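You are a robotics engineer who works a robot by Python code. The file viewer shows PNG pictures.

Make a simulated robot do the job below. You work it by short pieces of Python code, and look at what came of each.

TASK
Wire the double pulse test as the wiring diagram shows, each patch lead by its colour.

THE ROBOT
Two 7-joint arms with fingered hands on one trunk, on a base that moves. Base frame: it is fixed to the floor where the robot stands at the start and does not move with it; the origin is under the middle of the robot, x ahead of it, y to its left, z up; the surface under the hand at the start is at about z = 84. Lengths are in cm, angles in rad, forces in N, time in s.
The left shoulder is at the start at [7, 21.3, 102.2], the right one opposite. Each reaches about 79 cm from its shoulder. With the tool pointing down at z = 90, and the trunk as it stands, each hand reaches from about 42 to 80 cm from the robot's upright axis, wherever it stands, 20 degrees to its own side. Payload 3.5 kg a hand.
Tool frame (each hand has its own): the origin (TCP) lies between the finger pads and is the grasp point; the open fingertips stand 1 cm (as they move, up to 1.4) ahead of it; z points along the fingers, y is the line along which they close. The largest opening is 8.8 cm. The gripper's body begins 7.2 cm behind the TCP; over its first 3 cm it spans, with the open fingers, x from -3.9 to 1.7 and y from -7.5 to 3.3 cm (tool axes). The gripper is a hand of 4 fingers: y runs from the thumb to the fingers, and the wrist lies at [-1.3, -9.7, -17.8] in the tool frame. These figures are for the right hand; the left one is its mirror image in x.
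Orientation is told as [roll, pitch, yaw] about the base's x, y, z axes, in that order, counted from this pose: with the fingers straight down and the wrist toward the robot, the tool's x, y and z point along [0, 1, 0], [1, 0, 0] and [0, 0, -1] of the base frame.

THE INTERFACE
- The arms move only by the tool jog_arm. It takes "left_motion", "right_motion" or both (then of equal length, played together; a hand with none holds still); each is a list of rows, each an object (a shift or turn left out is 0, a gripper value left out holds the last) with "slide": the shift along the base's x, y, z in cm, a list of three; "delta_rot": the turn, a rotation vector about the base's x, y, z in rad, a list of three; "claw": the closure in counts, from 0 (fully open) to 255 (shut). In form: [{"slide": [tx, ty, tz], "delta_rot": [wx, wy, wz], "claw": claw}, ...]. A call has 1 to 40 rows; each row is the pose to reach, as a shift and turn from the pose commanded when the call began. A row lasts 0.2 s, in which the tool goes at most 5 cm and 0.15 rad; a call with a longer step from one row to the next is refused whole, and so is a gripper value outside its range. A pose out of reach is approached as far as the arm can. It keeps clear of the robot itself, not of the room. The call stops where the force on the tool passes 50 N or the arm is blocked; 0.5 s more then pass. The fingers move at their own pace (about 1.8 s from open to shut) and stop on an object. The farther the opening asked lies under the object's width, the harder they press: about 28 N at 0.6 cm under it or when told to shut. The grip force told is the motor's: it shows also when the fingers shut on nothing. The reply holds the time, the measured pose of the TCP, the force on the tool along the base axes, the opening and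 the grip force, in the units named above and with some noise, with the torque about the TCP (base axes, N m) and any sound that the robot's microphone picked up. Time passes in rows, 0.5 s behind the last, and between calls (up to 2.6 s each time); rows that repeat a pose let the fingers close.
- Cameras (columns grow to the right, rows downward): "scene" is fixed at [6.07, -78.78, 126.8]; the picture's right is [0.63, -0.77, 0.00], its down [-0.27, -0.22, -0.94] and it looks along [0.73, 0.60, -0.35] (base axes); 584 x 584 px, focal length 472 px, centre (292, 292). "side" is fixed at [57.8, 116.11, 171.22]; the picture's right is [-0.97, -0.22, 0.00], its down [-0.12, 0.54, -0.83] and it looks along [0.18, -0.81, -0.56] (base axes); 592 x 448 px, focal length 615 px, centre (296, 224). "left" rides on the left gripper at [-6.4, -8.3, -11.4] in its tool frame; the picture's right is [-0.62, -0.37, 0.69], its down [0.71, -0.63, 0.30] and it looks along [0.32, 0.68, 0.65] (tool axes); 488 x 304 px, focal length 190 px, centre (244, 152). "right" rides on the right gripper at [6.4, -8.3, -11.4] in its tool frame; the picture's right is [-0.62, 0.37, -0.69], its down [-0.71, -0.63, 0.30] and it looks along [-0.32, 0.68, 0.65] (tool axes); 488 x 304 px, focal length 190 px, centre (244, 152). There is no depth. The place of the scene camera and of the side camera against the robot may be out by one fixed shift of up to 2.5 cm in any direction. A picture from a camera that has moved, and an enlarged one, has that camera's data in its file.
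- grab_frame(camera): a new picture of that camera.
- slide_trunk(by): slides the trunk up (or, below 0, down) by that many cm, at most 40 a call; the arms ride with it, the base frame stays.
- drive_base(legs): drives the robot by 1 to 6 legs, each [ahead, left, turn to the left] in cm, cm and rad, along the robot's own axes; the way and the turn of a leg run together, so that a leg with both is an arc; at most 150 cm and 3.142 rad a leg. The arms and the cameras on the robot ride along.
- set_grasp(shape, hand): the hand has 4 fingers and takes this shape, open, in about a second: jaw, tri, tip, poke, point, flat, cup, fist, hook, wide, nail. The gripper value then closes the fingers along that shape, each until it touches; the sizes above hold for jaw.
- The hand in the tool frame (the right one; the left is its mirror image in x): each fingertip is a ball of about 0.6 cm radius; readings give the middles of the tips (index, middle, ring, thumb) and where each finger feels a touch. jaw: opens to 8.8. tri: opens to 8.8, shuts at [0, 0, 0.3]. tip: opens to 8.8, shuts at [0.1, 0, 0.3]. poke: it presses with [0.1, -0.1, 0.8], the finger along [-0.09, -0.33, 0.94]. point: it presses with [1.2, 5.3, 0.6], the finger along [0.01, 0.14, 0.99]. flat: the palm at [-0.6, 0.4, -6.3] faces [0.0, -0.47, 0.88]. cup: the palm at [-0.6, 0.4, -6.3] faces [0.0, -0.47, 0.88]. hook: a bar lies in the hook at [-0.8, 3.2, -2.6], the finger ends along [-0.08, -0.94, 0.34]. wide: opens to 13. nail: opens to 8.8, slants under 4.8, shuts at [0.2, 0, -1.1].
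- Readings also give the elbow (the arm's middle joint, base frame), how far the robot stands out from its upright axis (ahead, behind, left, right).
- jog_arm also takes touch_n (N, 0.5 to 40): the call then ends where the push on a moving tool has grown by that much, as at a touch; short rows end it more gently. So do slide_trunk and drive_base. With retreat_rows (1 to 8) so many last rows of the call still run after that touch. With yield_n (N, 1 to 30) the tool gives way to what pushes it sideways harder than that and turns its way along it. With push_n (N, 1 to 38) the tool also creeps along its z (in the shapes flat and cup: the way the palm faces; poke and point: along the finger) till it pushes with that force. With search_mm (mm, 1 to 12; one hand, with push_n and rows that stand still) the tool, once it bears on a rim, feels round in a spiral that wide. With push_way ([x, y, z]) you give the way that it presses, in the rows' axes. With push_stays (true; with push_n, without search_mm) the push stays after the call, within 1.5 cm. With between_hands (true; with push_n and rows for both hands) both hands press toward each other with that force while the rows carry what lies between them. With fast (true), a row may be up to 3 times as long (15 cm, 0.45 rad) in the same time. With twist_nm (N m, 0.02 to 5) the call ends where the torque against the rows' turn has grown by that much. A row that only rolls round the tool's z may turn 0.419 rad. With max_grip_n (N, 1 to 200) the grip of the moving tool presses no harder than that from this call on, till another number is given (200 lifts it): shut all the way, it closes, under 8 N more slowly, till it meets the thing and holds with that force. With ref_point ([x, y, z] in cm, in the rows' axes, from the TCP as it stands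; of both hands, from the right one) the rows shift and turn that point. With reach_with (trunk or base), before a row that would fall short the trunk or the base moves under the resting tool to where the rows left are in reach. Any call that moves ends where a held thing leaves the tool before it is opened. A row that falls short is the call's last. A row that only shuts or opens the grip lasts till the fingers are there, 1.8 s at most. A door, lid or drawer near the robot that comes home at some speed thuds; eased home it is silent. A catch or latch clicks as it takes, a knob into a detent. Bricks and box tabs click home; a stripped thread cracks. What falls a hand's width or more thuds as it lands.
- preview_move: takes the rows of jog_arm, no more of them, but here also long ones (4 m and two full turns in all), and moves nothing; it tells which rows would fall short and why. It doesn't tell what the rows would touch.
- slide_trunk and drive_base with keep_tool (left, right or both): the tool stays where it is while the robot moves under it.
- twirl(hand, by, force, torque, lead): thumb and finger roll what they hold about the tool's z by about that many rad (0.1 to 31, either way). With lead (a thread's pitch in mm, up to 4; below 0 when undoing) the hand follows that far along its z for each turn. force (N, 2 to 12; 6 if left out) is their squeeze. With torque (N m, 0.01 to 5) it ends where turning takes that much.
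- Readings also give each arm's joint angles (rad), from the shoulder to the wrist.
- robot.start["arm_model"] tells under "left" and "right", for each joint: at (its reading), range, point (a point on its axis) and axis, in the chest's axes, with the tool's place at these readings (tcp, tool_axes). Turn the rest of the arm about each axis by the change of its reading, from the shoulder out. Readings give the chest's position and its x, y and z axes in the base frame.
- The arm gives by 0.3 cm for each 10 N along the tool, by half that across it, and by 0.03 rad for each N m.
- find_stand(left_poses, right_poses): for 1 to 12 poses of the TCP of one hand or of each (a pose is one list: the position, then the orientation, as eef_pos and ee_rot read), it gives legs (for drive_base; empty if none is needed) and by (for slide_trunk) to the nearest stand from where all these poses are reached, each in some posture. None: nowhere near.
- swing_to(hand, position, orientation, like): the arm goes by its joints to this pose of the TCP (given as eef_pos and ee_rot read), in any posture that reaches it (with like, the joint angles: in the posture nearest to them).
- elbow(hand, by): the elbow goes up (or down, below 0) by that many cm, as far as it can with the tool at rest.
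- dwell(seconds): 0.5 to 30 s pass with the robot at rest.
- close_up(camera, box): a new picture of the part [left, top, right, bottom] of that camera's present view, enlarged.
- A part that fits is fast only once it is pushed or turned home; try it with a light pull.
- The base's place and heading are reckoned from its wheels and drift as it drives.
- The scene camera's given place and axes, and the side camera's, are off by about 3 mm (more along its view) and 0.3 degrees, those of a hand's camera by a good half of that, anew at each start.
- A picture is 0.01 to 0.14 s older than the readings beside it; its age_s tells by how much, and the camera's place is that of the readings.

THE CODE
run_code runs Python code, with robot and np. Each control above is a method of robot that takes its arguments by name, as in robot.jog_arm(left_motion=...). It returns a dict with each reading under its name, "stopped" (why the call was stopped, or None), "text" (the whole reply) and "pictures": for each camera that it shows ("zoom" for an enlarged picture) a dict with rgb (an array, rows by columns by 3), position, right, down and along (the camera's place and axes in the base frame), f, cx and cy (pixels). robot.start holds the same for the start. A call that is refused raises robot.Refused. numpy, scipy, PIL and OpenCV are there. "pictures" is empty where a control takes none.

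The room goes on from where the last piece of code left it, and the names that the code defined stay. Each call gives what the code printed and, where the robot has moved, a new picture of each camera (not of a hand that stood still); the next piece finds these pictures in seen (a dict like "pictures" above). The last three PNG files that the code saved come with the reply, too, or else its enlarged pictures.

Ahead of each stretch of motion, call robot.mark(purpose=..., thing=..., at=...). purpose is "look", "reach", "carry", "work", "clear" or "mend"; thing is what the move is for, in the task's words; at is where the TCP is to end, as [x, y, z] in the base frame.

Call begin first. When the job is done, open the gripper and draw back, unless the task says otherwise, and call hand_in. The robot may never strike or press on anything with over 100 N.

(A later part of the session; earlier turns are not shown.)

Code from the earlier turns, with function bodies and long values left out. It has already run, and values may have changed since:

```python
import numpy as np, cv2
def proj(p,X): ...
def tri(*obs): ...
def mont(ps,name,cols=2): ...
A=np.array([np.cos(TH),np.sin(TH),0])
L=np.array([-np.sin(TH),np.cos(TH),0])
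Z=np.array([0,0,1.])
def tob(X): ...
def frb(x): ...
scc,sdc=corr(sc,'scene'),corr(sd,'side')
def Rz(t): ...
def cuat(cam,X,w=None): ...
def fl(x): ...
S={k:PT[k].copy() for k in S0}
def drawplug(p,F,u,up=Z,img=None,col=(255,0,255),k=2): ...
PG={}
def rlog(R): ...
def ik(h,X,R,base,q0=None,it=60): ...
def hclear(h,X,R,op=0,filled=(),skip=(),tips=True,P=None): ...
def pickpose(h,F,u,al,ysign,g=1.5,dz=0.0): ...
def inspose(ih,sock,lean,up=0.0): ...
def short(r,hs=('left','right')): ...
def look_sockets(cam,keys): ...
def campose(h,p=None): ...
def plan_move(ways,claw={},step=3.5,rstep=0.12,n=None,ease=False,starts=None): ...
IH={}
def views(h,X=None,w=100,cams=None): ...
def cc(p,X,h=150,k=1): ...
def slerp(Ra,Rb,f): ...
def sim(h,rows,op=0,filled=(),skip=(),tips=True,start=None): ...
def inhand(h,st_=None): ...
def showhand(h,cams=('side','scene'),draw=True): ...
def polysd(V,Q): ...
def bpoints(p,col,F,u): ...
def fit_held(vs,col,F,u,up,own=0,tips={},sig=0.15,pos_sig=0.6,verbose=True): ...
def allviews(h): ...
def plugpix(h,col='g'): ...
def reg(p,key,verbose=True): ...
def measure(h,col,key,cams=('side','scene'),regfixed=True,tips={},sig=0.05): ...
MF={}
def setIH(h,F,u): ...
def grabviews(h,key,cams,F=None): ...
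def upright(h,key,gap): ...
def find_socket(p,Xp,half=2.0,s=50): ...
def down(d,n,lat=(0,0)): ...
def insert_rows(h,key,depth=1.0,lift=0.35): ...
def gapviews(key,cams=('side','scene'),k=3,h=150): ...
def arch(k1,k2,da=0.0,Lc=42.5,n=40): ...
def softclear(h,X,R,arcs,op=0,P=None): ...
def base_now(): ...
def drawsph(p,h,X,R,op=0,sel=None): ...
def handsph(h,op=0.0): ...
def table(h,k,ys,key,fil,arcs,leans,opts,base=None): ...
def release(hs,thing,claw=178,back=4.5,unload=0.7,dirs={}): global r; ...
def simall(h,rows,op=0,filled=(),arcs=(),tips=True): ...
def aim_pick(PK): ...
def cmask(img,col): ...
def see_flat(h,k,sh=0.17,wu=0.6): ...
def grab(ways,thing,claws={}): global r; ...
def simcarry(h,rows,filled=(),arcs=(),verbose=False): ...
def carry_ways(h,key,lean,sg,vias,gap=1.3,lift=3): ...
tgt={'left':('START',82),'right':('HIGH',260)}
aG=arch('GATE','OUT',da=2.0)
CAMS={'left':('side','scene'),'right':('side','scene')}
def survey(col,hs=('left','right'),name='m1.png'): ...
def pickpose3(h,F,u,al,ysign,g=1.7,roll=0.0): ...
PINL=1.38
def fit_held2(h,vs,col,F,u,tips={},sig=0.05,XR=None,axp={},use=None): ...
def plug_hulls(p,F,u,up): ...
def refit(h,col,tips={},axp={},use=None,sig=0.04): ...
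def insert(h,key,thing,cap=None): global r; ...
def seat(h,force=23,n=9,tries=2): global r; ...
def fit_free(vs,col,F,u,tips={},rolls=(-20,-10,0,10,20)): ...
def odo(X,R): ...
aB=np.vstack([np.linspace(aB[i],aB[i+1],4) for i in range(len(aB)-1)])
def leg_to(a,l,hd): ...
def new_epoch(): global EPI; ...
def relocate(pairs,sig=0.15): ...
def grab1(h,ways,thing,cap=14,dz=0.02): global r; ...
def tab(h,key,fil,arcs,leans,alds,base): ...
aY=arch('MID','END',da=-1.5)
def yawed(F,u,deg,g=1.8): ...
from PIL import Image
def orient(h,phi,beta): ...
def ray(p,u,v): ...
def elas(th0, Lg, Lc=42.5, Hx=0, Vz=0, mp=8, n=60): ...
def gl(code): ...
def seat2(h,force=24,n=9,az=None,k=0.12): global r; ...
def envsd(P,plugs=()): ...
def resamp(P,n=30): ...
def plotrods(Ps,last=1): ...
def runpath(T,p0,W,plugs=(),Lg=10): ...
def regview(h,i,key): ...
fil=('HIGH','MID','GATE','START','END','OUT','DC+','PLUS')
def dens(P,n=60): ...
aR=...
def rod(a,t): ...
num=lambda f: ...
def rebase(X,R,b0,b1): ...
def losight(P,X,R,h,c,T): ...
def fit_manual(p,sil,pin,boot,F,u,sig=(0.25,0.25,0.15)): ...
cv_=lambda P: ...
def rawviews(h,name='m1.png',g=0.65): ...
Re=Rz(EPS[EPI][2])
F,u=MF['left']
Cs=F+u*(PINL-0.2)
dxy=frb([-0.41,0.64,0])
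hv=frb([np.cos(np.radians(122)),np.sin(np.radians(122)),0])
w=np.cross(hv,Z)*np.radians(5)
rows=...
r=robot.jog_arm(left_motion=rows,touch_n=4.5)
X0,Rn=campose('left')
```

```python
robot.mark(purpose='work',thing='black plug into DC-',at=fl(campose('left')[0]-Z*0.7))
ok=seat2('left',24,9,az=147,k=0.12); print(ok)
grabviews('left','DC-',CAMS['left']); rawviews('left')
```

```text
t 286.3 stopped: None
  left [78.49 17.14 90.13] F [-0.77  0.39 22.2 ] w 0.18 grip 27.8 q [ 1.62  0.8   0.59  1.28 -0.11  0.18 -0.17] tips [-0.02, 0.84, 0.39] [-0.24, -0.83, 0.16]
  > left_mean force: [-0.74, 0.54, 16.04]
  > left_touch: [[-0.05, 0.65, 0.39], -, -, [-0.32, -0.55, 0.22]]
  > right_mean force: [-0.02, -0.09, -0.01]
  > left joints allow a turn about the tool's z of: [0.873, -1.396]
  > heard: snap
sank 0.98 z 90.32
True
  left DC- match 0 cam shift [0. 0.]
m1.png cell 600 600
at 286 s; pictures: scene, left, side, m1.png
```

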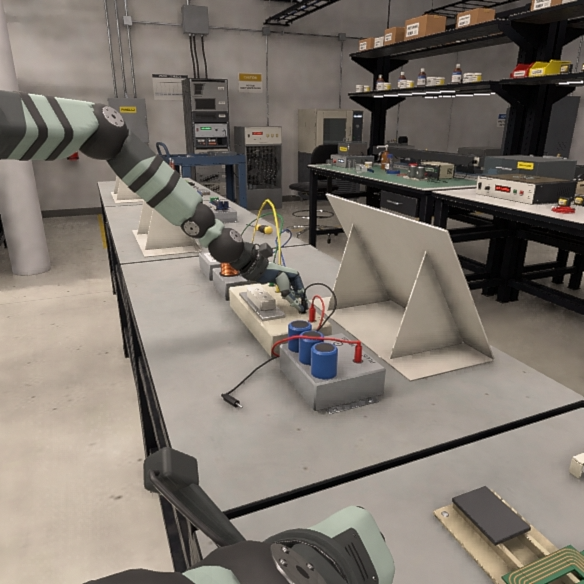

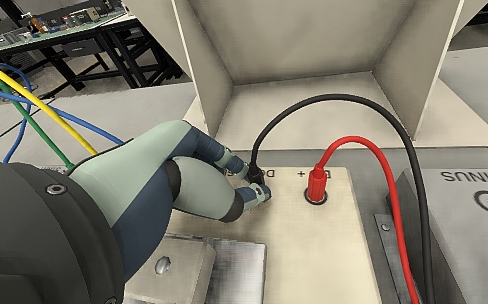

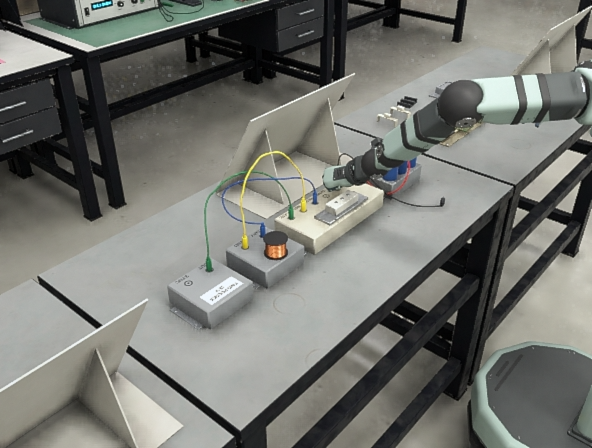

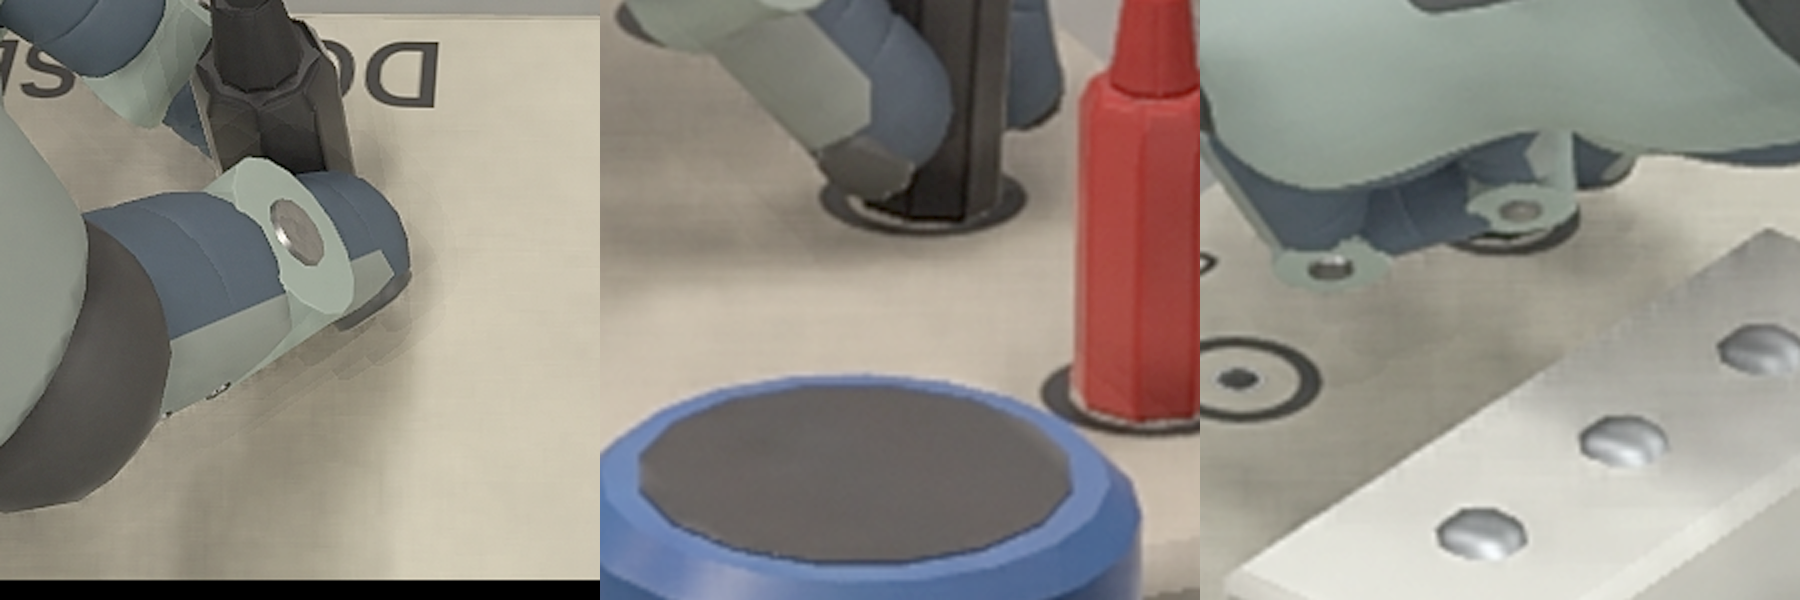

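```python
Rn=campose('left')[1]; print(simall('left',[{'slide':fl(Re.T@((-Rn[:,2]+Z*0.55-A*0.1)/1.47*s+Z*1.3)),'delta_rot':[0,0,0]} for s in(0,1,2,4,6)],1.2,fil,[aG,aB,aY,aR],tips=False))
release(['left'],'black plug in DC-',claw=182,back=6,unload=1.3,dirs={'left':-Rn[:,2]+Z*0.55-A*0.1})
Xg,e=tri((scc,232,401),(sdc,442,201)); print(tob(Xg),e)
ps=[cuat('scene',Xg),cuat('side',Xg)]; cs_=[cc(p,Xg,150,2) for p in ps]
mont([(255*(cv2.resize(i,None,fx=2,fy=2,interpolation=cv2.INTER_CUBIC)/255.)**0.7).astype(np.uint8) for i in cs_],'m1.png',2)
```

```text
(2.2, 'HIGH', 2.3)
t 288.9 stopped: None
  left [76.49 19.27 95.33] F [-0.18 -0.09  0.3 ] w 2.51 grip 0.0 q [ 1.87  0.93  0.51  1.48  0.01  0.16 -0.23] tips [-0.01, 1.86, 0.29] [-0.03, -1.92, 0.28]
  > left joints allow a turn about the tool's z of: [1.222, -1.571]
[57.75 -2.8  84.69] [0.07, 0.07]
m1.png cell 600 600
at 289 s; pictures: scene, right, left, side, m1.png
```

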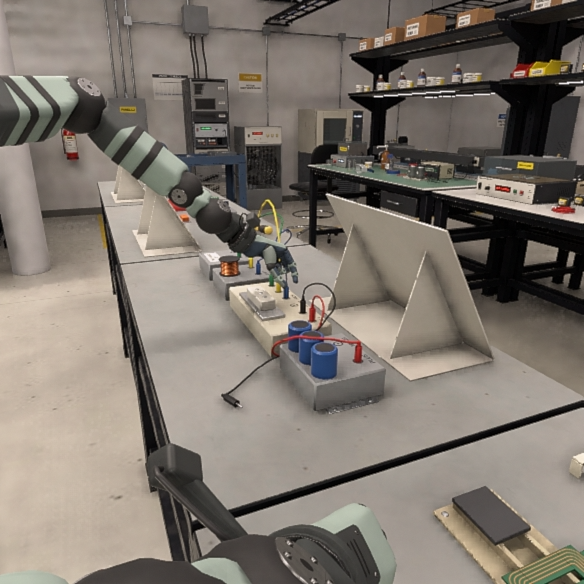

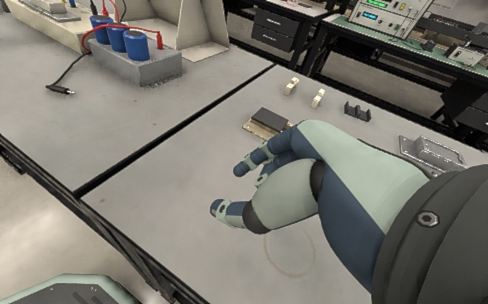

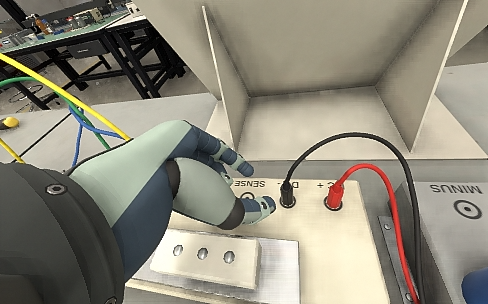

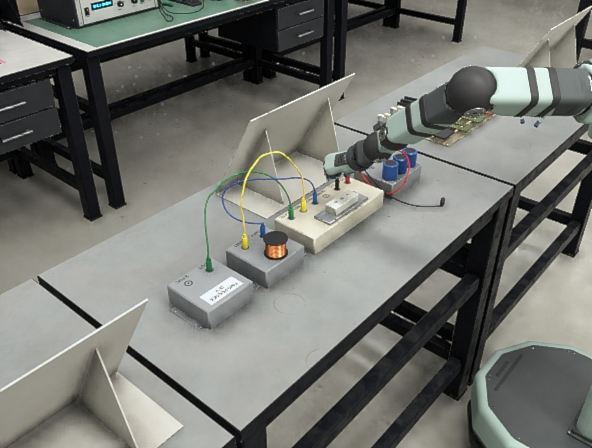

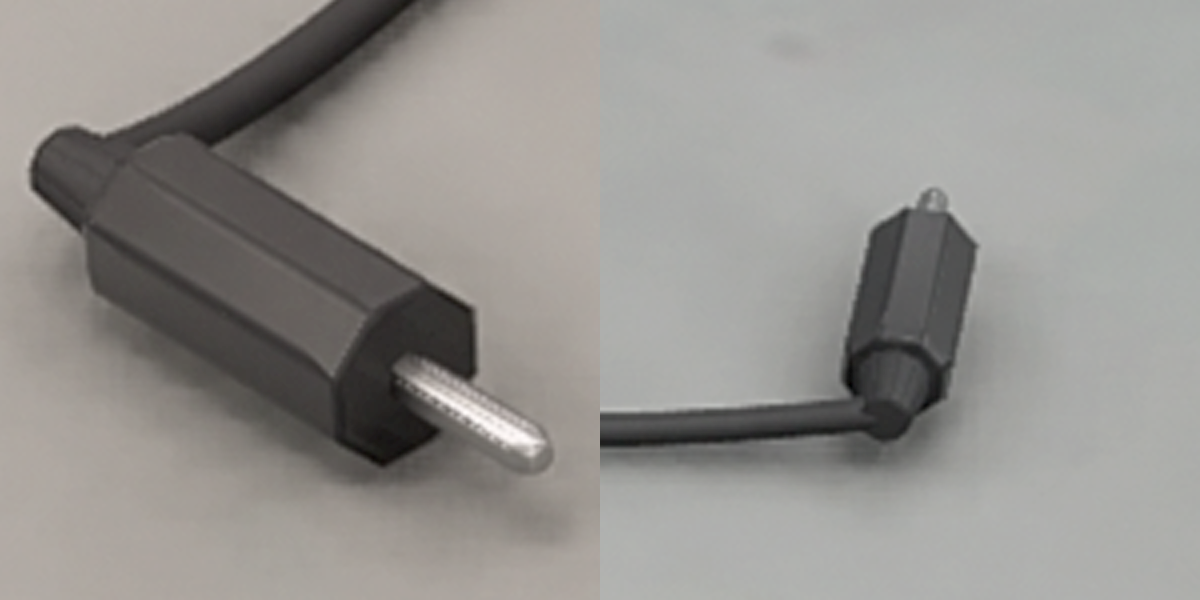

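```python
org=[(proj(p,Xg)*2).astype(int)-150 for p in ps]; px=lambda i,P:(org[i]+np.array(P,float)/2)/2
Tp,e1=tri((ps[0],*px(0,(527,447))),(ps[1],*px(1,(333,204)))); Bp,e2=tri((ps[0],*px(0,(57,160))),(ps[1],*px(1,(287,418)))); print(tob(Tp),tob(Bp),e1,e2,np.linalg.norm(Tp-Bp))
u=(Tp-Bp)*[1,1,0]; u/=np.linalg.norm(u); F=Tp-u*1.18; F[2]=84.65
F,u=fit_manual(ps[0],px(0,[(100,298),(340,442),(383,464),(420,284),(474,308),(300,208)]),px(0,(527,447)),px(0,(57,160)),F,u,sig=(0.1,0.1,0.03)); PG['kF']=(F,u); print(np.degrees(np.arctan2(tob(u)[1],tob(u)[0]))%360)
fil=('HIGH','MID','GATE','START','END','OUT','DC+','PLUS','DC-')
for bl in (12,16,20,24):
    b=(15.3,bl,0,126.7)
    for al in (52,):
        X,R,ih=pickpose('right',F,u,np.radians(al),1,g=1.85); q,e,m,P=ik('right',X,R,b,[1.49,0.2,0.27,2.09,-0.16,1.66,-1.58],it=100); s=f"{bl} pick {e:.2f} {m:.2f} {q.round(2)} cam {tob(X+R@[6.7,-8.9,-12]).round(1)}"
        for ln in (280,290):
            X2,R2=inspose(ih,S['MINUS'],ln,0); q,e,m,P=ik('right',X2,R2,b,[1.08,0.68,1.98,0.82,0.74,-0.31,-1.47]); s+=f" | {ln}: {e:.2f} {m:.2f} los {losight(P,X2+Z*2.8,R2,'right',scc['position'],S['MINUS']+Z*1.5):.1f}"
        print(s)
RL=campose('left')[1]; out=[]
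for a in(54,60):
  for l in(28,36,44,52):
    for z in(97,104):
        X=frb([a,l,z]); q,e,m,P=ik('left',X,RL,(15.3,18,0,126.7),r['left_joint angles'],it=60)
        if e<0.1: out.append((round(losight(P,X,RL,'left',sdc['position'],S['MINUS']+Z*1.5),1),round(m,2),a,l,z))
print(sorted(out)[::-1])
```

```text
[58.6  -4.99 84.64] [56.67 -0.52 84.68] [0.04, 0.04] [0.03, 0.03] 4.873489870144568
manual [58.15 -3.87 84.65] [ 0.4  -0.92  0.  ] res [-0.9 -1.5 -1.  -2.5  0.2 -1.   0.2  0.4  0.1  0.1 -1.  -0.2 -0.4  0.7]
293.5955487735424
12 pick 0.00 0.22 [ 1.13  0.37  0.89  1.86 -0.31  1.78 -2.16] cam [43.7  6.9 87. ] | 280: 0.00 0.89 los 2.2 | 290: 0.00 0.75 los 1.9
16 pick 0.00 0.28 [ 1.2   0.45  0.79  1.92 -0.32  1.73 -2.1 ] cam [43.7  6.9 87. ] | 280: 0.00 0.95 los 2.2 | 290: 0.00 0.70 los 1.9
20 pick 0.00 0.34 [ 1.29  0.52  0.66  1.96 -0.31  1.67 -2.01] cam [43.7  6.9 87. ] | 280: 0.00 0.89 los 2.2 | 290: 0.00 0.60 los 1.9
24 pick 0.00 0.41 [ 1.38  0.57  0.53  1.99 -0.25  1.6  -1.87] cam [43.7  6.9 87. ] | 280: 0.00 0.79 los 2.2 | 290: 0.00 0.38 los 1.9
[(7.7, 0.22, 54, 52, 97), (7.1, 0.07, 54, 44, 97), (5.6, 0.38, 60, 52, 97), (4.1, 0.23, 60, 28, 97), (1.9, 0.1, 54, 52, 104), (-0.4, 0.1, 60, 28, 104), (-0.7, 0.06, 60, 36, 104), (-1.2, 0.28, 60, 52, 104), (-2.2, 0.19, 60, 36, 97), (-3.4, 0.12, 60, 44, 104), (-3.5, 0.04, 54, 28, 97), (-4.2, 0.24, 60, 44, 97), (-4.9, 0.01, 54, 36, 97)]
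at 289 s; pictures: none, as the robot has not moved
```

```python
bs=base_now(); ST3=(15.3,14,0,bs[3])
Xp,Rp,IH['right']=pickpose('right',F,u,np.radians(52),1,g=1.85); XR,RR=rebase(Xp+Z*10,Rp,ST3,bs); XL,RL_=rebase(frb([55,51,97]),RL,ST3,bs); print(tob(XR),tob(XL))
ways={'left':[(frb([71,20.5,99]),RL),(frb([63,20.5,99]),RL),(XL,RL_)],'right':[(XR,RR)]}
mv=plan_move(ways,step=3.0,rstep=0.12,ease=1); print(len(mv['left_motion']),simall('left',mv['left_motion'],1.2,fil,[aG,aB,aY,aR]),simall('right',mv['right_motion'],1.2,fil,[aR]))
pv=robot.preview_move(**mv)['text']; print(pv[:300])
if 'every row' in pv and 'short' not in pv:
    robot.mark(purpose='reach',thing='free black plug',at=fl(Xp+Z*10))
    r=robot.jog_arm(**mv); short(r)
    if not r['stopped']:
        lg=leg_to(*ST3[:3]); print(lg); r=robot.drive_base(legs=[lg]); new_epoch(); short(r); print(base_now())
```

```text
[ 57.58 -32.58  94.88] [54.93 20.4  97.  ]
13 (3.6, 'mod', 4.0) (10.0, 'table', 25.5)
right hand would fall short: row 12, 13 (row 12: the arm would meet the robot's body; short by 0.6 cm and 0.087 rad; another posture of the arm reaches the last pose; with reach_with the robot looks for a place from which the rows are in reach)
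left fingertips at the last pose, as now bent (base fra
at 289 s; pictures: scene, side
```

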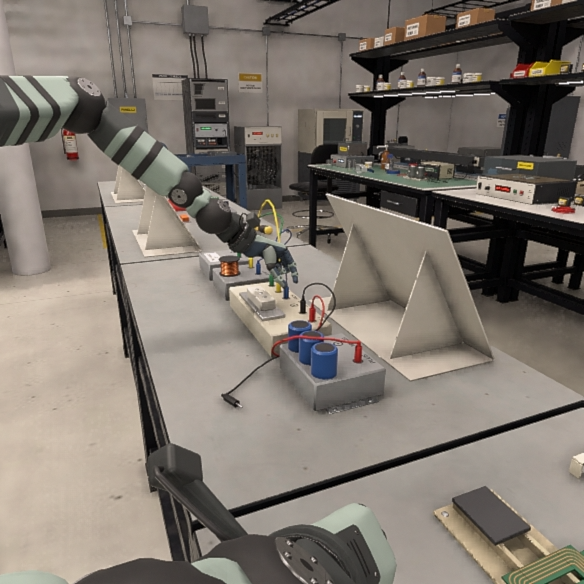

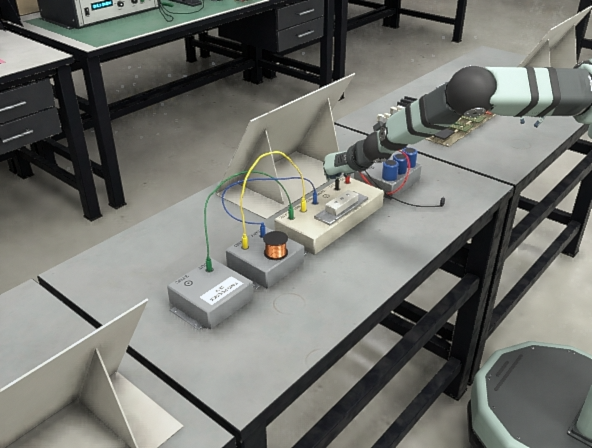

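```python
X0,Rn=campose('right')
for bl in (14,18,22):
    b=(15.3,bl,0,bs[3]); Xe,Re_=rebase(Xp,Rp,b,bs)
    for nm,via in (('direct',[(Xe+Z*8,Re_)]),('far',[(Xe+Z*12+A*6,slerp(Rn,Re_,0.5)),(Xe+Z*8,Re_)]),('high',[(Xe+Z*20+A*4,slerp(Rn,Re_,0.5)),(Xe+Z*8,Re_)])):
        m2=plan_move({'right':via+[(Xe,Re_)]},step=3.0,rstep=0.12); t=robot.preview_move(**m2)['text'].split('\n')[0]; print(bl,nm,len(m2['right_motion']),t[:150])
```

```text
14 direct 16 right hand would fall short: row 13, 14, 15, 16 (row 13: the arm would meet the robot's body; short by 0.6 cm and 0.087 rad; another posture of the ar
14 far 16 right hand would fall short: row 13, 14, 15, 16 (row 13: joint 2, 5 at its end (1 is at the shoulder); short by 0.4 cm and 0.035 rad; another posture 
14 high 16 right hand would fall short: row 13, 14, 15, 16 (row 13: joint 2, 5 at its end (1 is at the shoulder); short by 0.8 cm and 0.052 rad; another posture 
18 direct 16 right hand would fall short: row 14, 15, 16 (row 14: joint 2, 5 at its end (1 is at the shoulder); short by 1.6 cm and 0.105 rad; another posture of t
18 far 16 right hand would fall short: row 14, 15, 16 (row 14: joint 2, 5 at its end (1 is at the shoulder); short by 1.7 cm and 0.07 rad; another posture of th
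18 high 16 right hand would fall short: row 14, 15, 16 (row 14: the arm would meet the robot's body; short by 2.4 cm and 0.07 rad; another posture of the arm rea
22 direct 16 right hand would fall short: row 14, 15 (row 14: joint 2, 5 at its end (1 is at the shoulder); short by 0.7 cm and 0.035 rad; another posture of the a
22 far 16 right hand would fall short: row 14, 15 (row 14: joint 2, 5 at its end (1 is at the shoulder); short by 0.6 cm and 0.017 rad; another posture of the a
22 high 16 right hand would fall short: row 14, 15 (row 14: joint 2, 5 at its end (1 is at the shoulder); short by 0.8 cm and 0.017 rad; another posture of the a
at 289 s; pictures: scene, side
```

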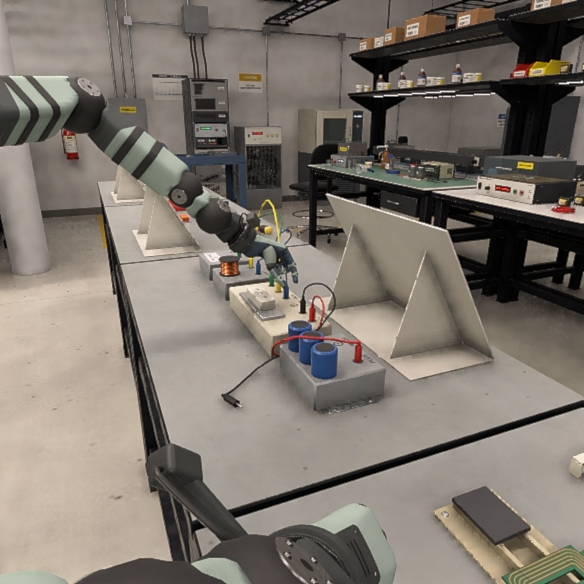

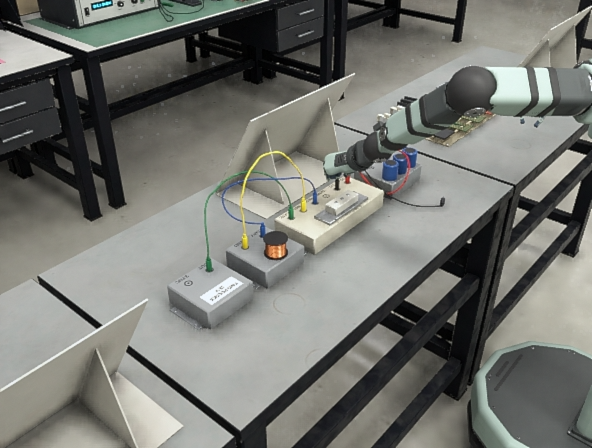

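```python
for bl in (14,18,22,26):
    b=(15.3,bl,0,bs[3]); Xe,Re_=rebase(Xp,Rp,b,bs)
    for yw in (0,15,28):
        Rv=Rz(np.radians(yw))@Re_; via=[(Xe+Z*11-L*1,slerp(Rn,Rv,0.8)),(Xe+Z*8,Rz(np.radians(yw*0.6))@Re_),(Xe+Z*3.5,Re_)]
        m2=plan_move({'right':via+[(Xe,Re_)]},step=3.0,rstep=0.12); t=robot.preview_move(**m2)['text'].split('\n')[0]; print(bl,yw,len(m2['right_motion']),t[:150])
```

```text
14 0 16 right hand would fall short: row 13, 14, 15, 16 (row 13: the arm would meet the robot's body; short by 0.7 cm and 0.07 rad; another posture of the arm
14 15 17 right hand would fall short: row 14, 15, 16, 17 (row 14: joint 2, 5 at its end (1 is at the shoulder); short by 1.2 cm and 0.122 rad; another posture 
14 28 18 every row is in reach
18 0 16 right hand would fall short: row 14, 15, 16 (row 14: joint 2, 5 at its end (1 is at the shoulder); short by 2.2 cm and 0.087 rad; another posture of t
18 15 17 right hand would fall short: row 14, 15, 16, 17 (row 14: the arm would meet the robot's body; short by 1.0 cm and 0.105 rad; another posture of the ar
18 28 18 right hand would fall short: row 13 (row 13: joint 7 at its end (1 is at the shoulder); short by 1.0 cm and 0.105 rad; another posture of the arm reac
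22 0 16 right hand would fall short: row 14, 15 (row 14: joint 2, 5 at its end (1 is at the shoulder); short by 0.8 cm and 0.035 rad; another posture of the a
22 15 17 every row is in reach
22 28 18 right hand would fall short: row 13, 14, 15, 16, 17, 18 (row 13: joint 7 at its end (1 is at the shoulder); short by 0.5 cm and 0.052 rad; another pos
26 0 16 every row is in reach
26 15 17 right hand would fall short: row 13 (row 13: joint 7 at its end (1 is at the shoulder); short by 0.4 cm and 0.035 rad; another posture of the arm reac
26 28 18 right hand would fall short: row 14, 15, 16, 17, 18 (row 14: joint 7 at its end (1 is at the shoulder); short by 1.1 cm and 0.122 rad; another posture
at 289 s; pictures: scene, side
```

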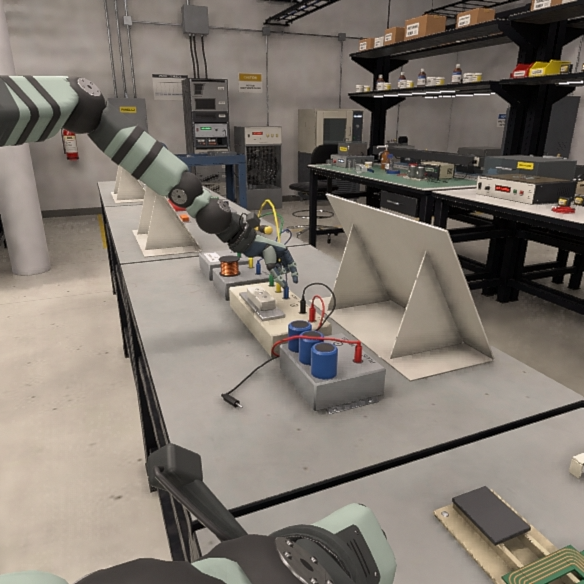

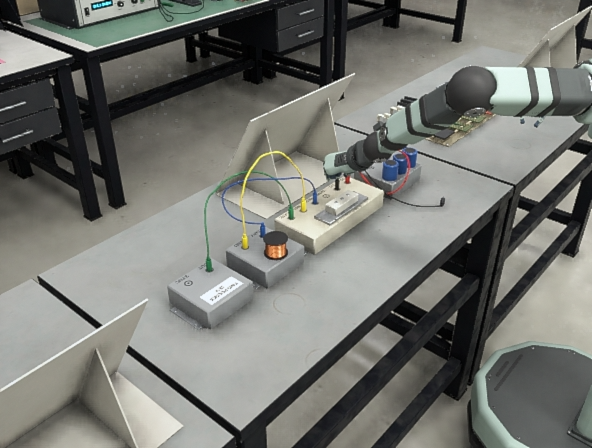

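```python
def chain_k(lean=284):
    X1,R1=inspose(IH['right'],S['MINUS'],lean,up=PINL+1.3)
    return [(Xp+Z*2.5,Rp)]+[(frb([a,l,z]),orient('right',ph,be)) for a,l,z,ph,be in [(59,-3,95,292,25),(64,-3.5,103,289,55),(72,-2.5,103.5,286,80)]]+[(X1+frb([-1.2,-0.6,4.5]),R1),(X1+Z*1.3,R1),(X1,R1)]
for bl in (25,27,29):
    b=(15.3,bl,0,bs[3]); wk=[(Xp+Z*9,Rp),(Xp+Z*3.5,Rp),(Xp,Rp)]+chain_k(); wk.append((wk[-1][0]-Z*3.6,wk[-1][1]))
    m2=plan_move({'right':[rebase(X,R,b,bs) for X,R in wk]},step=3.5,rstep=0.14); t=robot.preview_move(**m2)['text'].split('\n')[0]; print(bl,len(m2['right_motion']),t[:200])
    q,e,m,P=ik('right',Xp,Rp,b,[1.56,-0.3,0.3,1.9,1.3,0.7,0.5],it=60); print('  ',round(e,2),round(m,2),q.round(2))
    q,e,m,P=ik('right',*wk[-1],b,[1.08,0.68,1.98,0.82,0.74,-0.31,-1.47]); print('  ',round(e,2),round(m,2),q.round(2),hclear('right',*wk[-1],0,fil,tips=False,P=P))
```

```text
25 30 every row is in reach
   0.0 0.04 [ 1.43 -0.35  0.04  1.92  1.42  0.89  0.58]
   0.0 0.61 [ 1.31  0.59  1.09  0.65  0.04 -0.76 -0.84] (0.8038184155982241, 'PLUS')
27 30 every row is in reach
   0.0 0.06 [ 1.42 -0.31 -0.    1.92  1.41  0.94  0.59]
   0.0 0.51 [ 1.28  0.57  1.04  0.54 -0.04 -0.84 -0.78] (0.8038184155982241, 'PLUS')
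29 30 every row is in reach
   0.0 0.08 [ 1.41 -0.27 -0.04  1.92  1.39  0.99  0.59]
   0.0 0.31 [ 1.23  0.52  1.02  0.35 -0.13 -0.96 -0.7 ] (0.8038184155982241, 'PLUS')
at 289 s; pictures: scene, side
```

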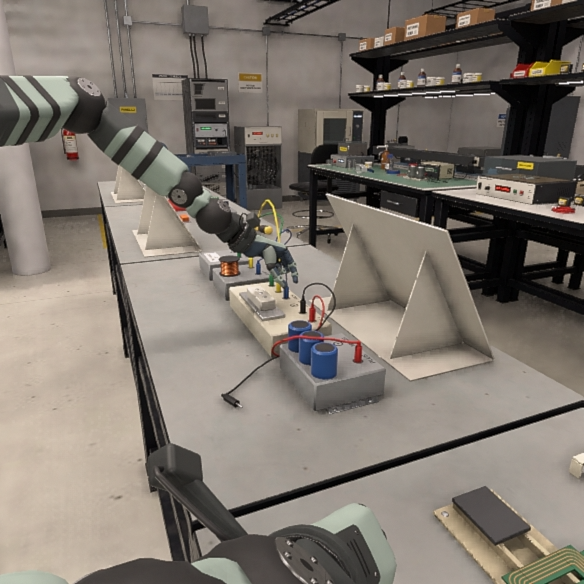

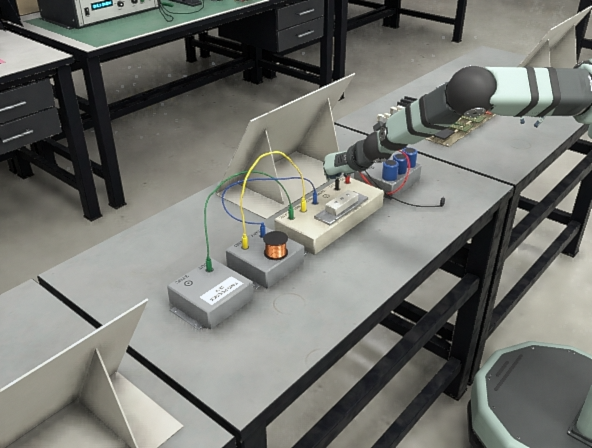

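```python
ST3=(15.5,26,0,bs[3]); XR,RR=rebase(Xp+Z*9,Rp,ST3,bs); XL,RL_=rebase(frb([56,63,97]),RL,ST3,bs)
q,e,m,P=ik('left',frb([56,63,97]),RL,ST3,r['left_joint angles'],it=30); print('side LOS',losight(P,frb([56,63,97]),RL,'left',sdc['position'],S['MINUS']+Z*1.5),tob(P[3]))
ways={'left':[(frb([71,20.5,99]),RL),(frb([63,20.5,99]),RL),(XL,RL_)],'right':[(XR,RR)]}
mv=plan_move(ways,step=3.0,rstep=0.12,ease=1); print(len(mv['left_motion']),simall('left',mv['left_motion'],1.2,fil,[aG,aB,aY,aR]),tob(XR))
pv=robot.preview_move(**mv)['text']; print(pv[:200])
if 'every row' in pv and 'short' not in pv:
    robot.mark(purpose='reach',thing='free black plug',at=fl(Xp+Z*9))
    r=robot.jog_arm(**mv); short(r)
    if not r['stopped']:
        lg=leg_to(*ST3[:3]); print(lg); r=robot.drive_base(legs=[lg]); new_epoch(); short(r); print(base_now())
```

```text
side LOS 11.017952088032452 [ 15.75  75.66 120.47]
13 (3.6, 'mod', 4.0) [ 57.45 -44.58  93.88]
every row is in reach
left fingertips at the last pose, as now bent (base frame): [[60.9, -7.3, 96.8], [58.5, -4.4, 99.9], [58.1, -2.9, 99.6], [57.1, -7.6, 96.7]]
right fingertips at the last pose, as
t 295.4 stopped: None
  left [55.46 21.02 97.04] F [-0.36  0.26  0.9 ] w 2.51 grip 0.1 q [ 2.29  2.07  0.68  2.19  0.65  0.38 -0.92] tips [-0.01, 1.86, 0.29] [-0.03, -1.92, 0.28]
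  right [ 57.15 -44.21  94.02] F [ 0.26  0.36 -0.7 ] w 2.68 grip 0.0 q [ 1.71 -0.41  0.09  2.29  1.49  0.86  0.77] tips [0.04, 1.91, 0.36] [0.05, -1.99, 0.3]
  > left joints allow a turn about the tool's z of: [1.571, -3.84]
  > right joints allow a turn about the tool's z of: [0.0, 0.0]
[0.21110586809974585, 42.49904816709064, -0.006055922290504223]
t 298.8 stopped: None
  left [56.3  63.29 97.  ] F [ 0.84  0.33 -0.5 ] w 2.51 grip 0.2 q [ 2.29  2.07  0.68  2.19  0.65  0.38 -0.92] tips [-0.01, 1.86, 0.29] [-0.03, -1.92, 0.28]
  right [57.08 -1.76 93.94] F [-0.16  1.16  0.9 ] w 2.68 grip 0.1 q [ 1.71 -0.41  0.09  2.29  1.49  0.86  0.77] tips [0.04, 1.91, 0.36] [0.05, -1.99, 0.3]
(np.float64(15.74402228328145), np.float64(26.254621733011827), np.float64(-0.0030680336459226742), np.float64(125.88))
at 299 s; pictures: scene, right, left, side
```

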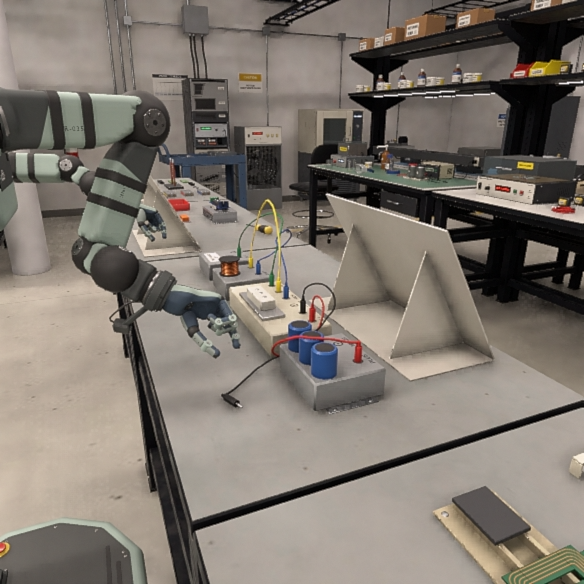

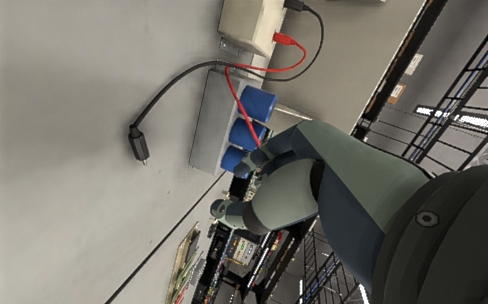

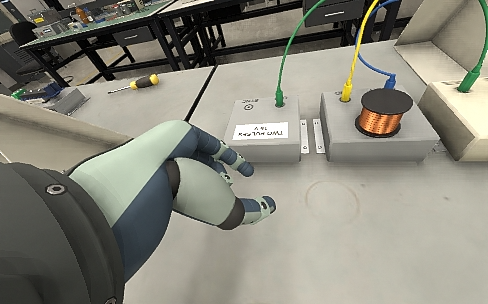

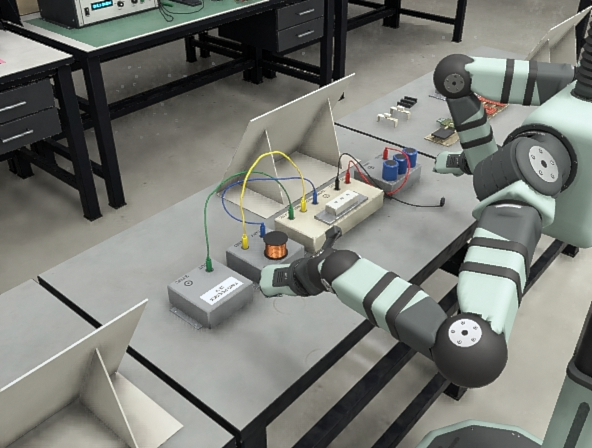

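```python
o=look_sockets('left',['SYNC'])
if o['SYNC'][2]>0.5: relocate([(o['SYNC'][1],S['SYNC'])],sig=0.2)
X0,Rn=campose('right'); print(tob(X0),np.degrees(rlog(Rp@Rn.T)))
mv=plan_move({'right':[(Xp+Z*3.3,Rp)]},step=2.0,ease=1); pv=robot.preview_move(**mv)['text']; print(pv[:100])
if 'every row' in pv:
    robot.mark(purpose='reach',thing='free black plug',at=fl(Xp+Z*3.3))
    r=robot.jog_arm(**mv); short(r,['right'])
    Fk,uk=PG['kF']; pk=cuat('right',Fk-uk*1.0); im=cv2.resize(pk['rgb'][:,120:360],None,fx=3,fy=3,interpolation=cv2.INTER_CUBIC); im=(255*(im/255.)**0.7).astype(np.uint8); Image.fromarray(im).save('m1.png')
```

```text
left SYNC 0.8 [-0.91  0.08  0.  ]
drift step [ 0.58 -0.07] -0.28
[57.74 -2.4  93.98] [ 0.05 -0.08  0.44]
every row is in reach
right fingertips at the last pose, as now bent (base frame): [[51.5, -28.1, 88
t 299.8 stopped: None
  right [57.02 -1.55 88.2 ] F [ 0.08  0.27 -1.  ] w 2.68 grip 0.0 q [ 1.51 -0.4   0.03  2.09  1.47  0.86  0.72] tips [0.04, 1.91, 0.36] [0.05, -1.99, 0.3]
  > right joints allow a turn about the tool's z of: [0.0, -0.175]
at 300 s; pictures: scene, right, side, m1.png
```

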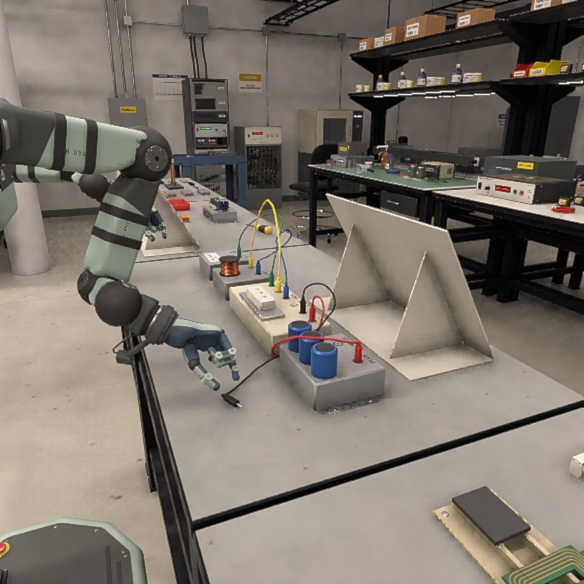

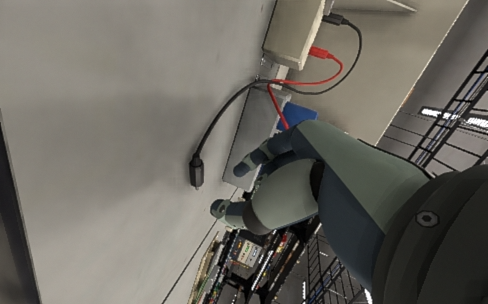

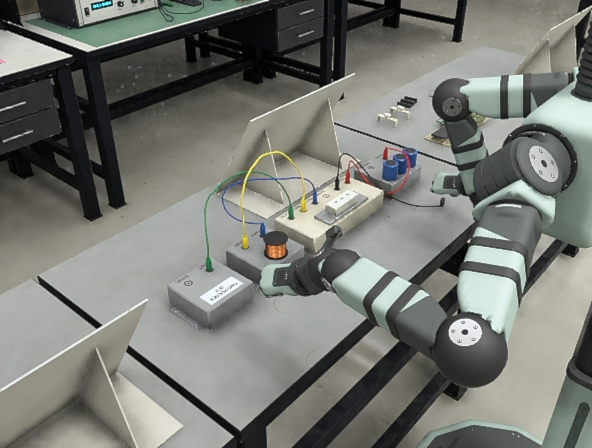

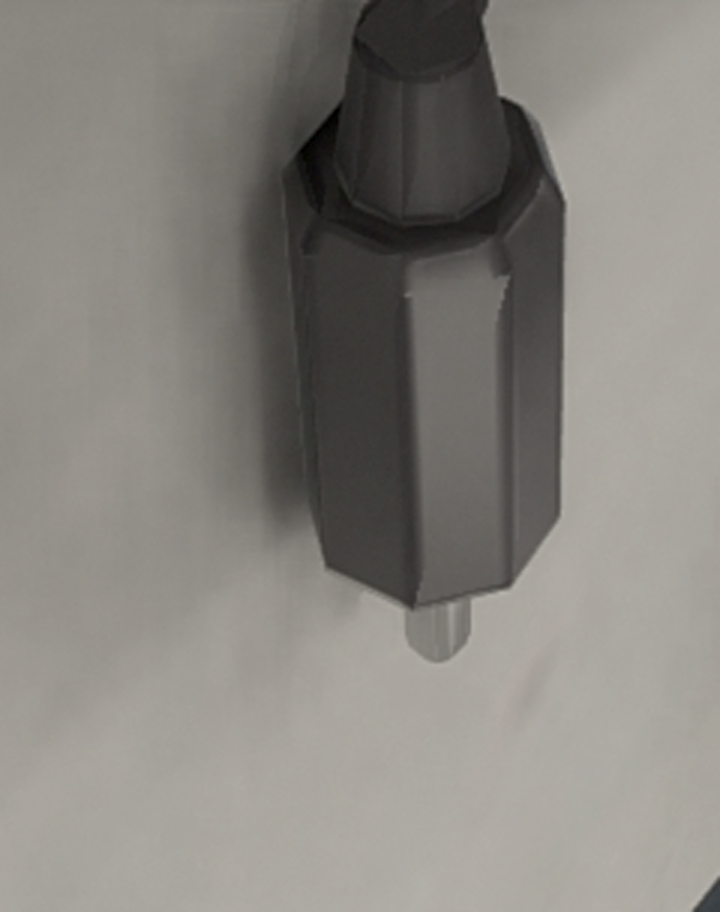

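```python
F3,u3=fit_manual(pk,cv_([(565,210),(562,400),(560,515),(535,552),(510,587),(415,608),(370,588),(326,567),(299,400),(283,190)]),cv_((438,629)),cv_((420,33)),Fk,uk,sig=(0.35,0.35,0.12))
mont([drawplug(pk,F3,u3,k=2)],'m1.png',1)
X,R,IH['right']=pickpose('right',F3,u3,np.radians(52),1,g=1.9,dz=0.03); X0,Rn=campose('right'); print(tob(X0),'->',tob(X),np.degrees(rlog(R@Rn.T)))
ways={'right':[(X+Z*2.2,R),(X,R)]}; print(robot.preview_move(**plan_move(ways,step=0.9,ease=1))['text'][:200])
```

```text
manual [58.74 -3.8  84.61] [ 0.4  -0.92  0.  ] res [-0.3 -0.3 -0.1  0.1  0.2 -0.4 -0.5 -0.1 -0.1 -0.3  1.7  0.2 -0.3 -0.1  0.  -0.6 -0.1 -0.6]
m1.png cell 976 608
[57.57 -1.92 88.15] -> [57.9  -1.87 84.87] [-0.27 -0.52  0.2 ]
every row is in reach
right fingertips at the last pose, as now bent (base frame): [[51.8, -28.2, 84.7], [49.8, -25.1, 88.0], [49.5, -25.3, 89.4], [47.9, -27.9, 84.7]]
at 300 s; pictures: scene, side, m1.png
```

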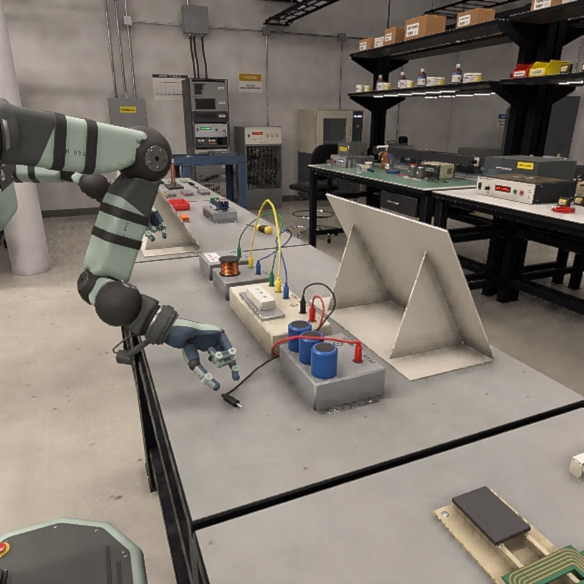

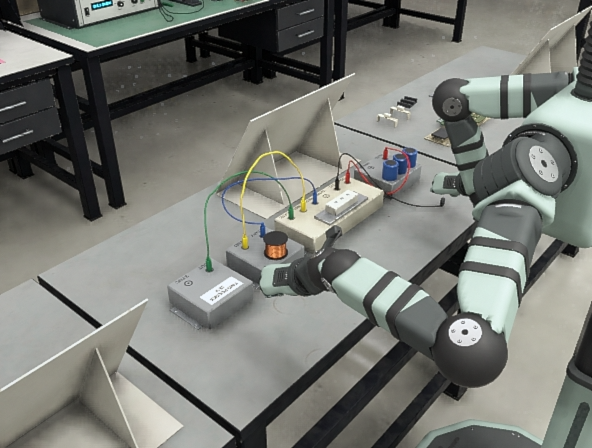

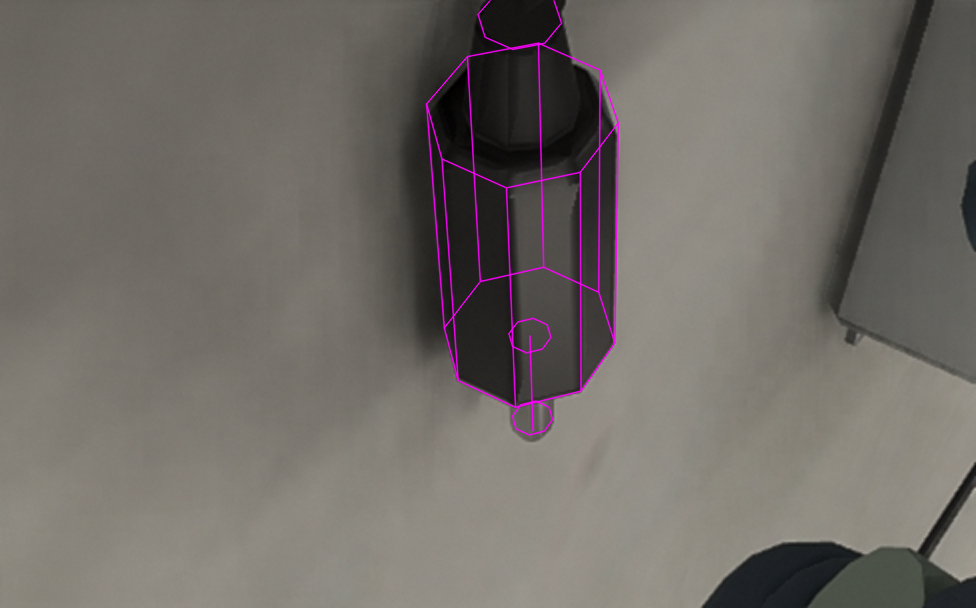

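```python
grab1('right',ways,'free black plug',cap=14,dz=0.02)
relocate([(F3-u3*1.4,Fk-uk*1.4),(look_sockets('left',['SYNC'])['SYNC'][1],S['SYNC'])],sig=0.12); print(tob(campose('right')[0]))
```

```text
t 303.2 stopped: None
  right [57.08 -1.46 84.95] F [-0.18 -0.09  0.2 ] w 0.76 grip 14.3 q [ 1.41 -0.41 -0.03  1.96  1.45  0.87  0.7 ] tips [0.09, 1.03, 0.33] [-0.01, -0.78, 0.21]
  > left_mean force: [-0.11, -0.06, 0.06]
  > right_mean force: [0.02, 0.12, -0.01]
  > right_touch: [[0.07, 0.68, 0.38], -, -, [0.03, -0.48, 0.16]]
  > right joints allow a turn about the tool's z of: [0.0, -0.175]
[57.96 -1.9  84.77]
m1.png cell 300 300
left SYNC 0.8 [0.14 0.09 0.  ]
drift step [-0.36 -0.13] -0.3
[57.43 -1.91 84.77]
at 303 s; pictures: scene, right, side, m1.png
```

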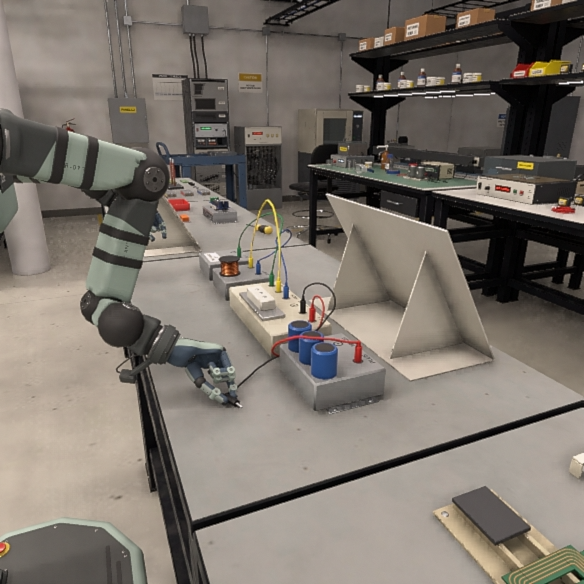

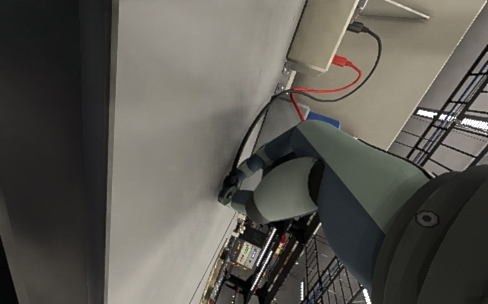

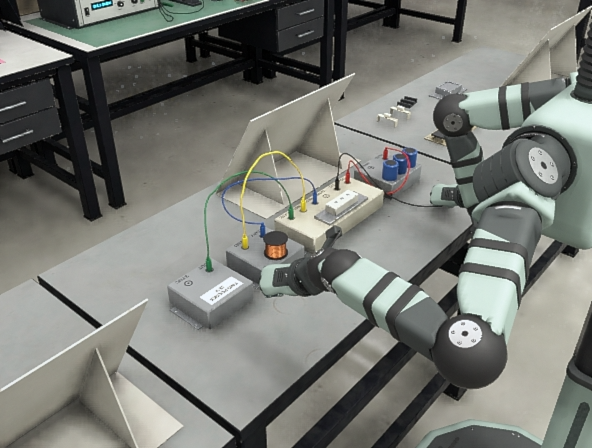

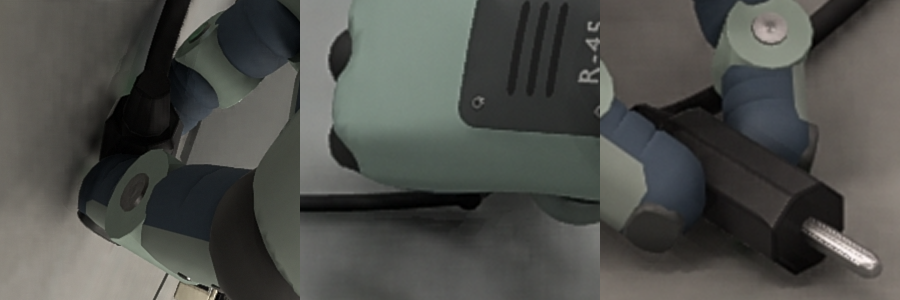

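```python
X0,Rn=campose('right'); X1,R1=inspose(IH['right'],S['MINUS'],286,up=PINL+1.3); print(tob(X1))
wl=[(X0+Z*2.5-L*0.2,slerp(Rn,orient('right',292,25),0.12))]+[(frb([a,l,z]),orient('right',ph,be)) for a,l,z,ph,be in [(59.5,-3,95,292,27),(64.5,-2.5,102.5,289,56),(72,-1,103,287,81)]]+[(X1+frb([-1.2,-0.4,4.3]),R1),(X1+Z*1.3,R1),(X1,R1)]
mv=plan_move({'right':wl},claw={'right':255},step=2.0,rstep=0.09,ease=1); print(len(mv['right_motion']))
pv=robot.preview_move(**mv)['text']; print(pv[:200])
_=simcarry('right',mv['right_motion'],fil,[aR],True)
if 'every row' in pv:
    robot.mark(purpose='carry',thing='black plug to MINUS',at=fl(X1))
    r=robot.jog_arm(max_grip_n=13,**mv); short(r,['right'])
    tgt['right']=('MINUS',286); CAMS['right']=('scene','side'); grabviews('right','MINUS',CAMS['right']); rawviews('right')
```

```text
[78.84  0.67 93.85]
23
every row is in reach
right fingertips at the last pose, as now bent (base frame): [[71.2, -35.3, 93.8], [69.1, -38.7, 97.3], [68.6, -40.1, 97.0], [69.4, -35.1, 93.8]]
2.3ta/2.1ta/6.6 3.9ta/3.6ta/6.0 5.5ta/5.1ta/5.9 7.2ta/6.6ta/6.1 8.8ca/8.0ta/6.5 8.5ca/8.8ca/6.6 8.1ca/8.1ca/6.3 7.8ca/7.6ca/6.4 8.0ca/7.3ca/6.8 8.4ca/7.3ca/7.6 9.0ca/7.4ca/8.3 8.6ca/6.5ca/8.1 8.4ca/5.9ca/8.1 8.4ca/5.7ca/8.3 8.5ca/5.7ca/8.3 8.4ca/5.6ca/8.3 7.0ca/4.2ca/7.2 5.8ca/3.5ca/6.5 5.0ca/3.5ca/6.2 4.4ca/3.8ca/5.8 3.8ca/3.5bo/4.9 3.2PL/2.3bo/4.0 2.3PL/1.2bo/3.1
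t 308.9 stopped: None
  right [78.65  1.25 94.  ] F [-0.09  0.18  0.9 ] w 0.65 grip 13.3 q [ 1.52  0.54  0.38  0.71 -0.7  -0.63 -0.15] tips [0.09, 1.03, 0.33] [-0.01, -0.78, 0.21]
  > right_touch: [[0.1, 0.79, 0.3], -, -, [0.03, -0.47, 0.21]]
  > right joints allow a turn about the tool's z of: [1.745, -0.175]
  right MINUS match 0.66 cam shift [-0.11  0.08]
m1.png cell 600 600
at 309 s; pictures: scene, right, side, m1.png
```

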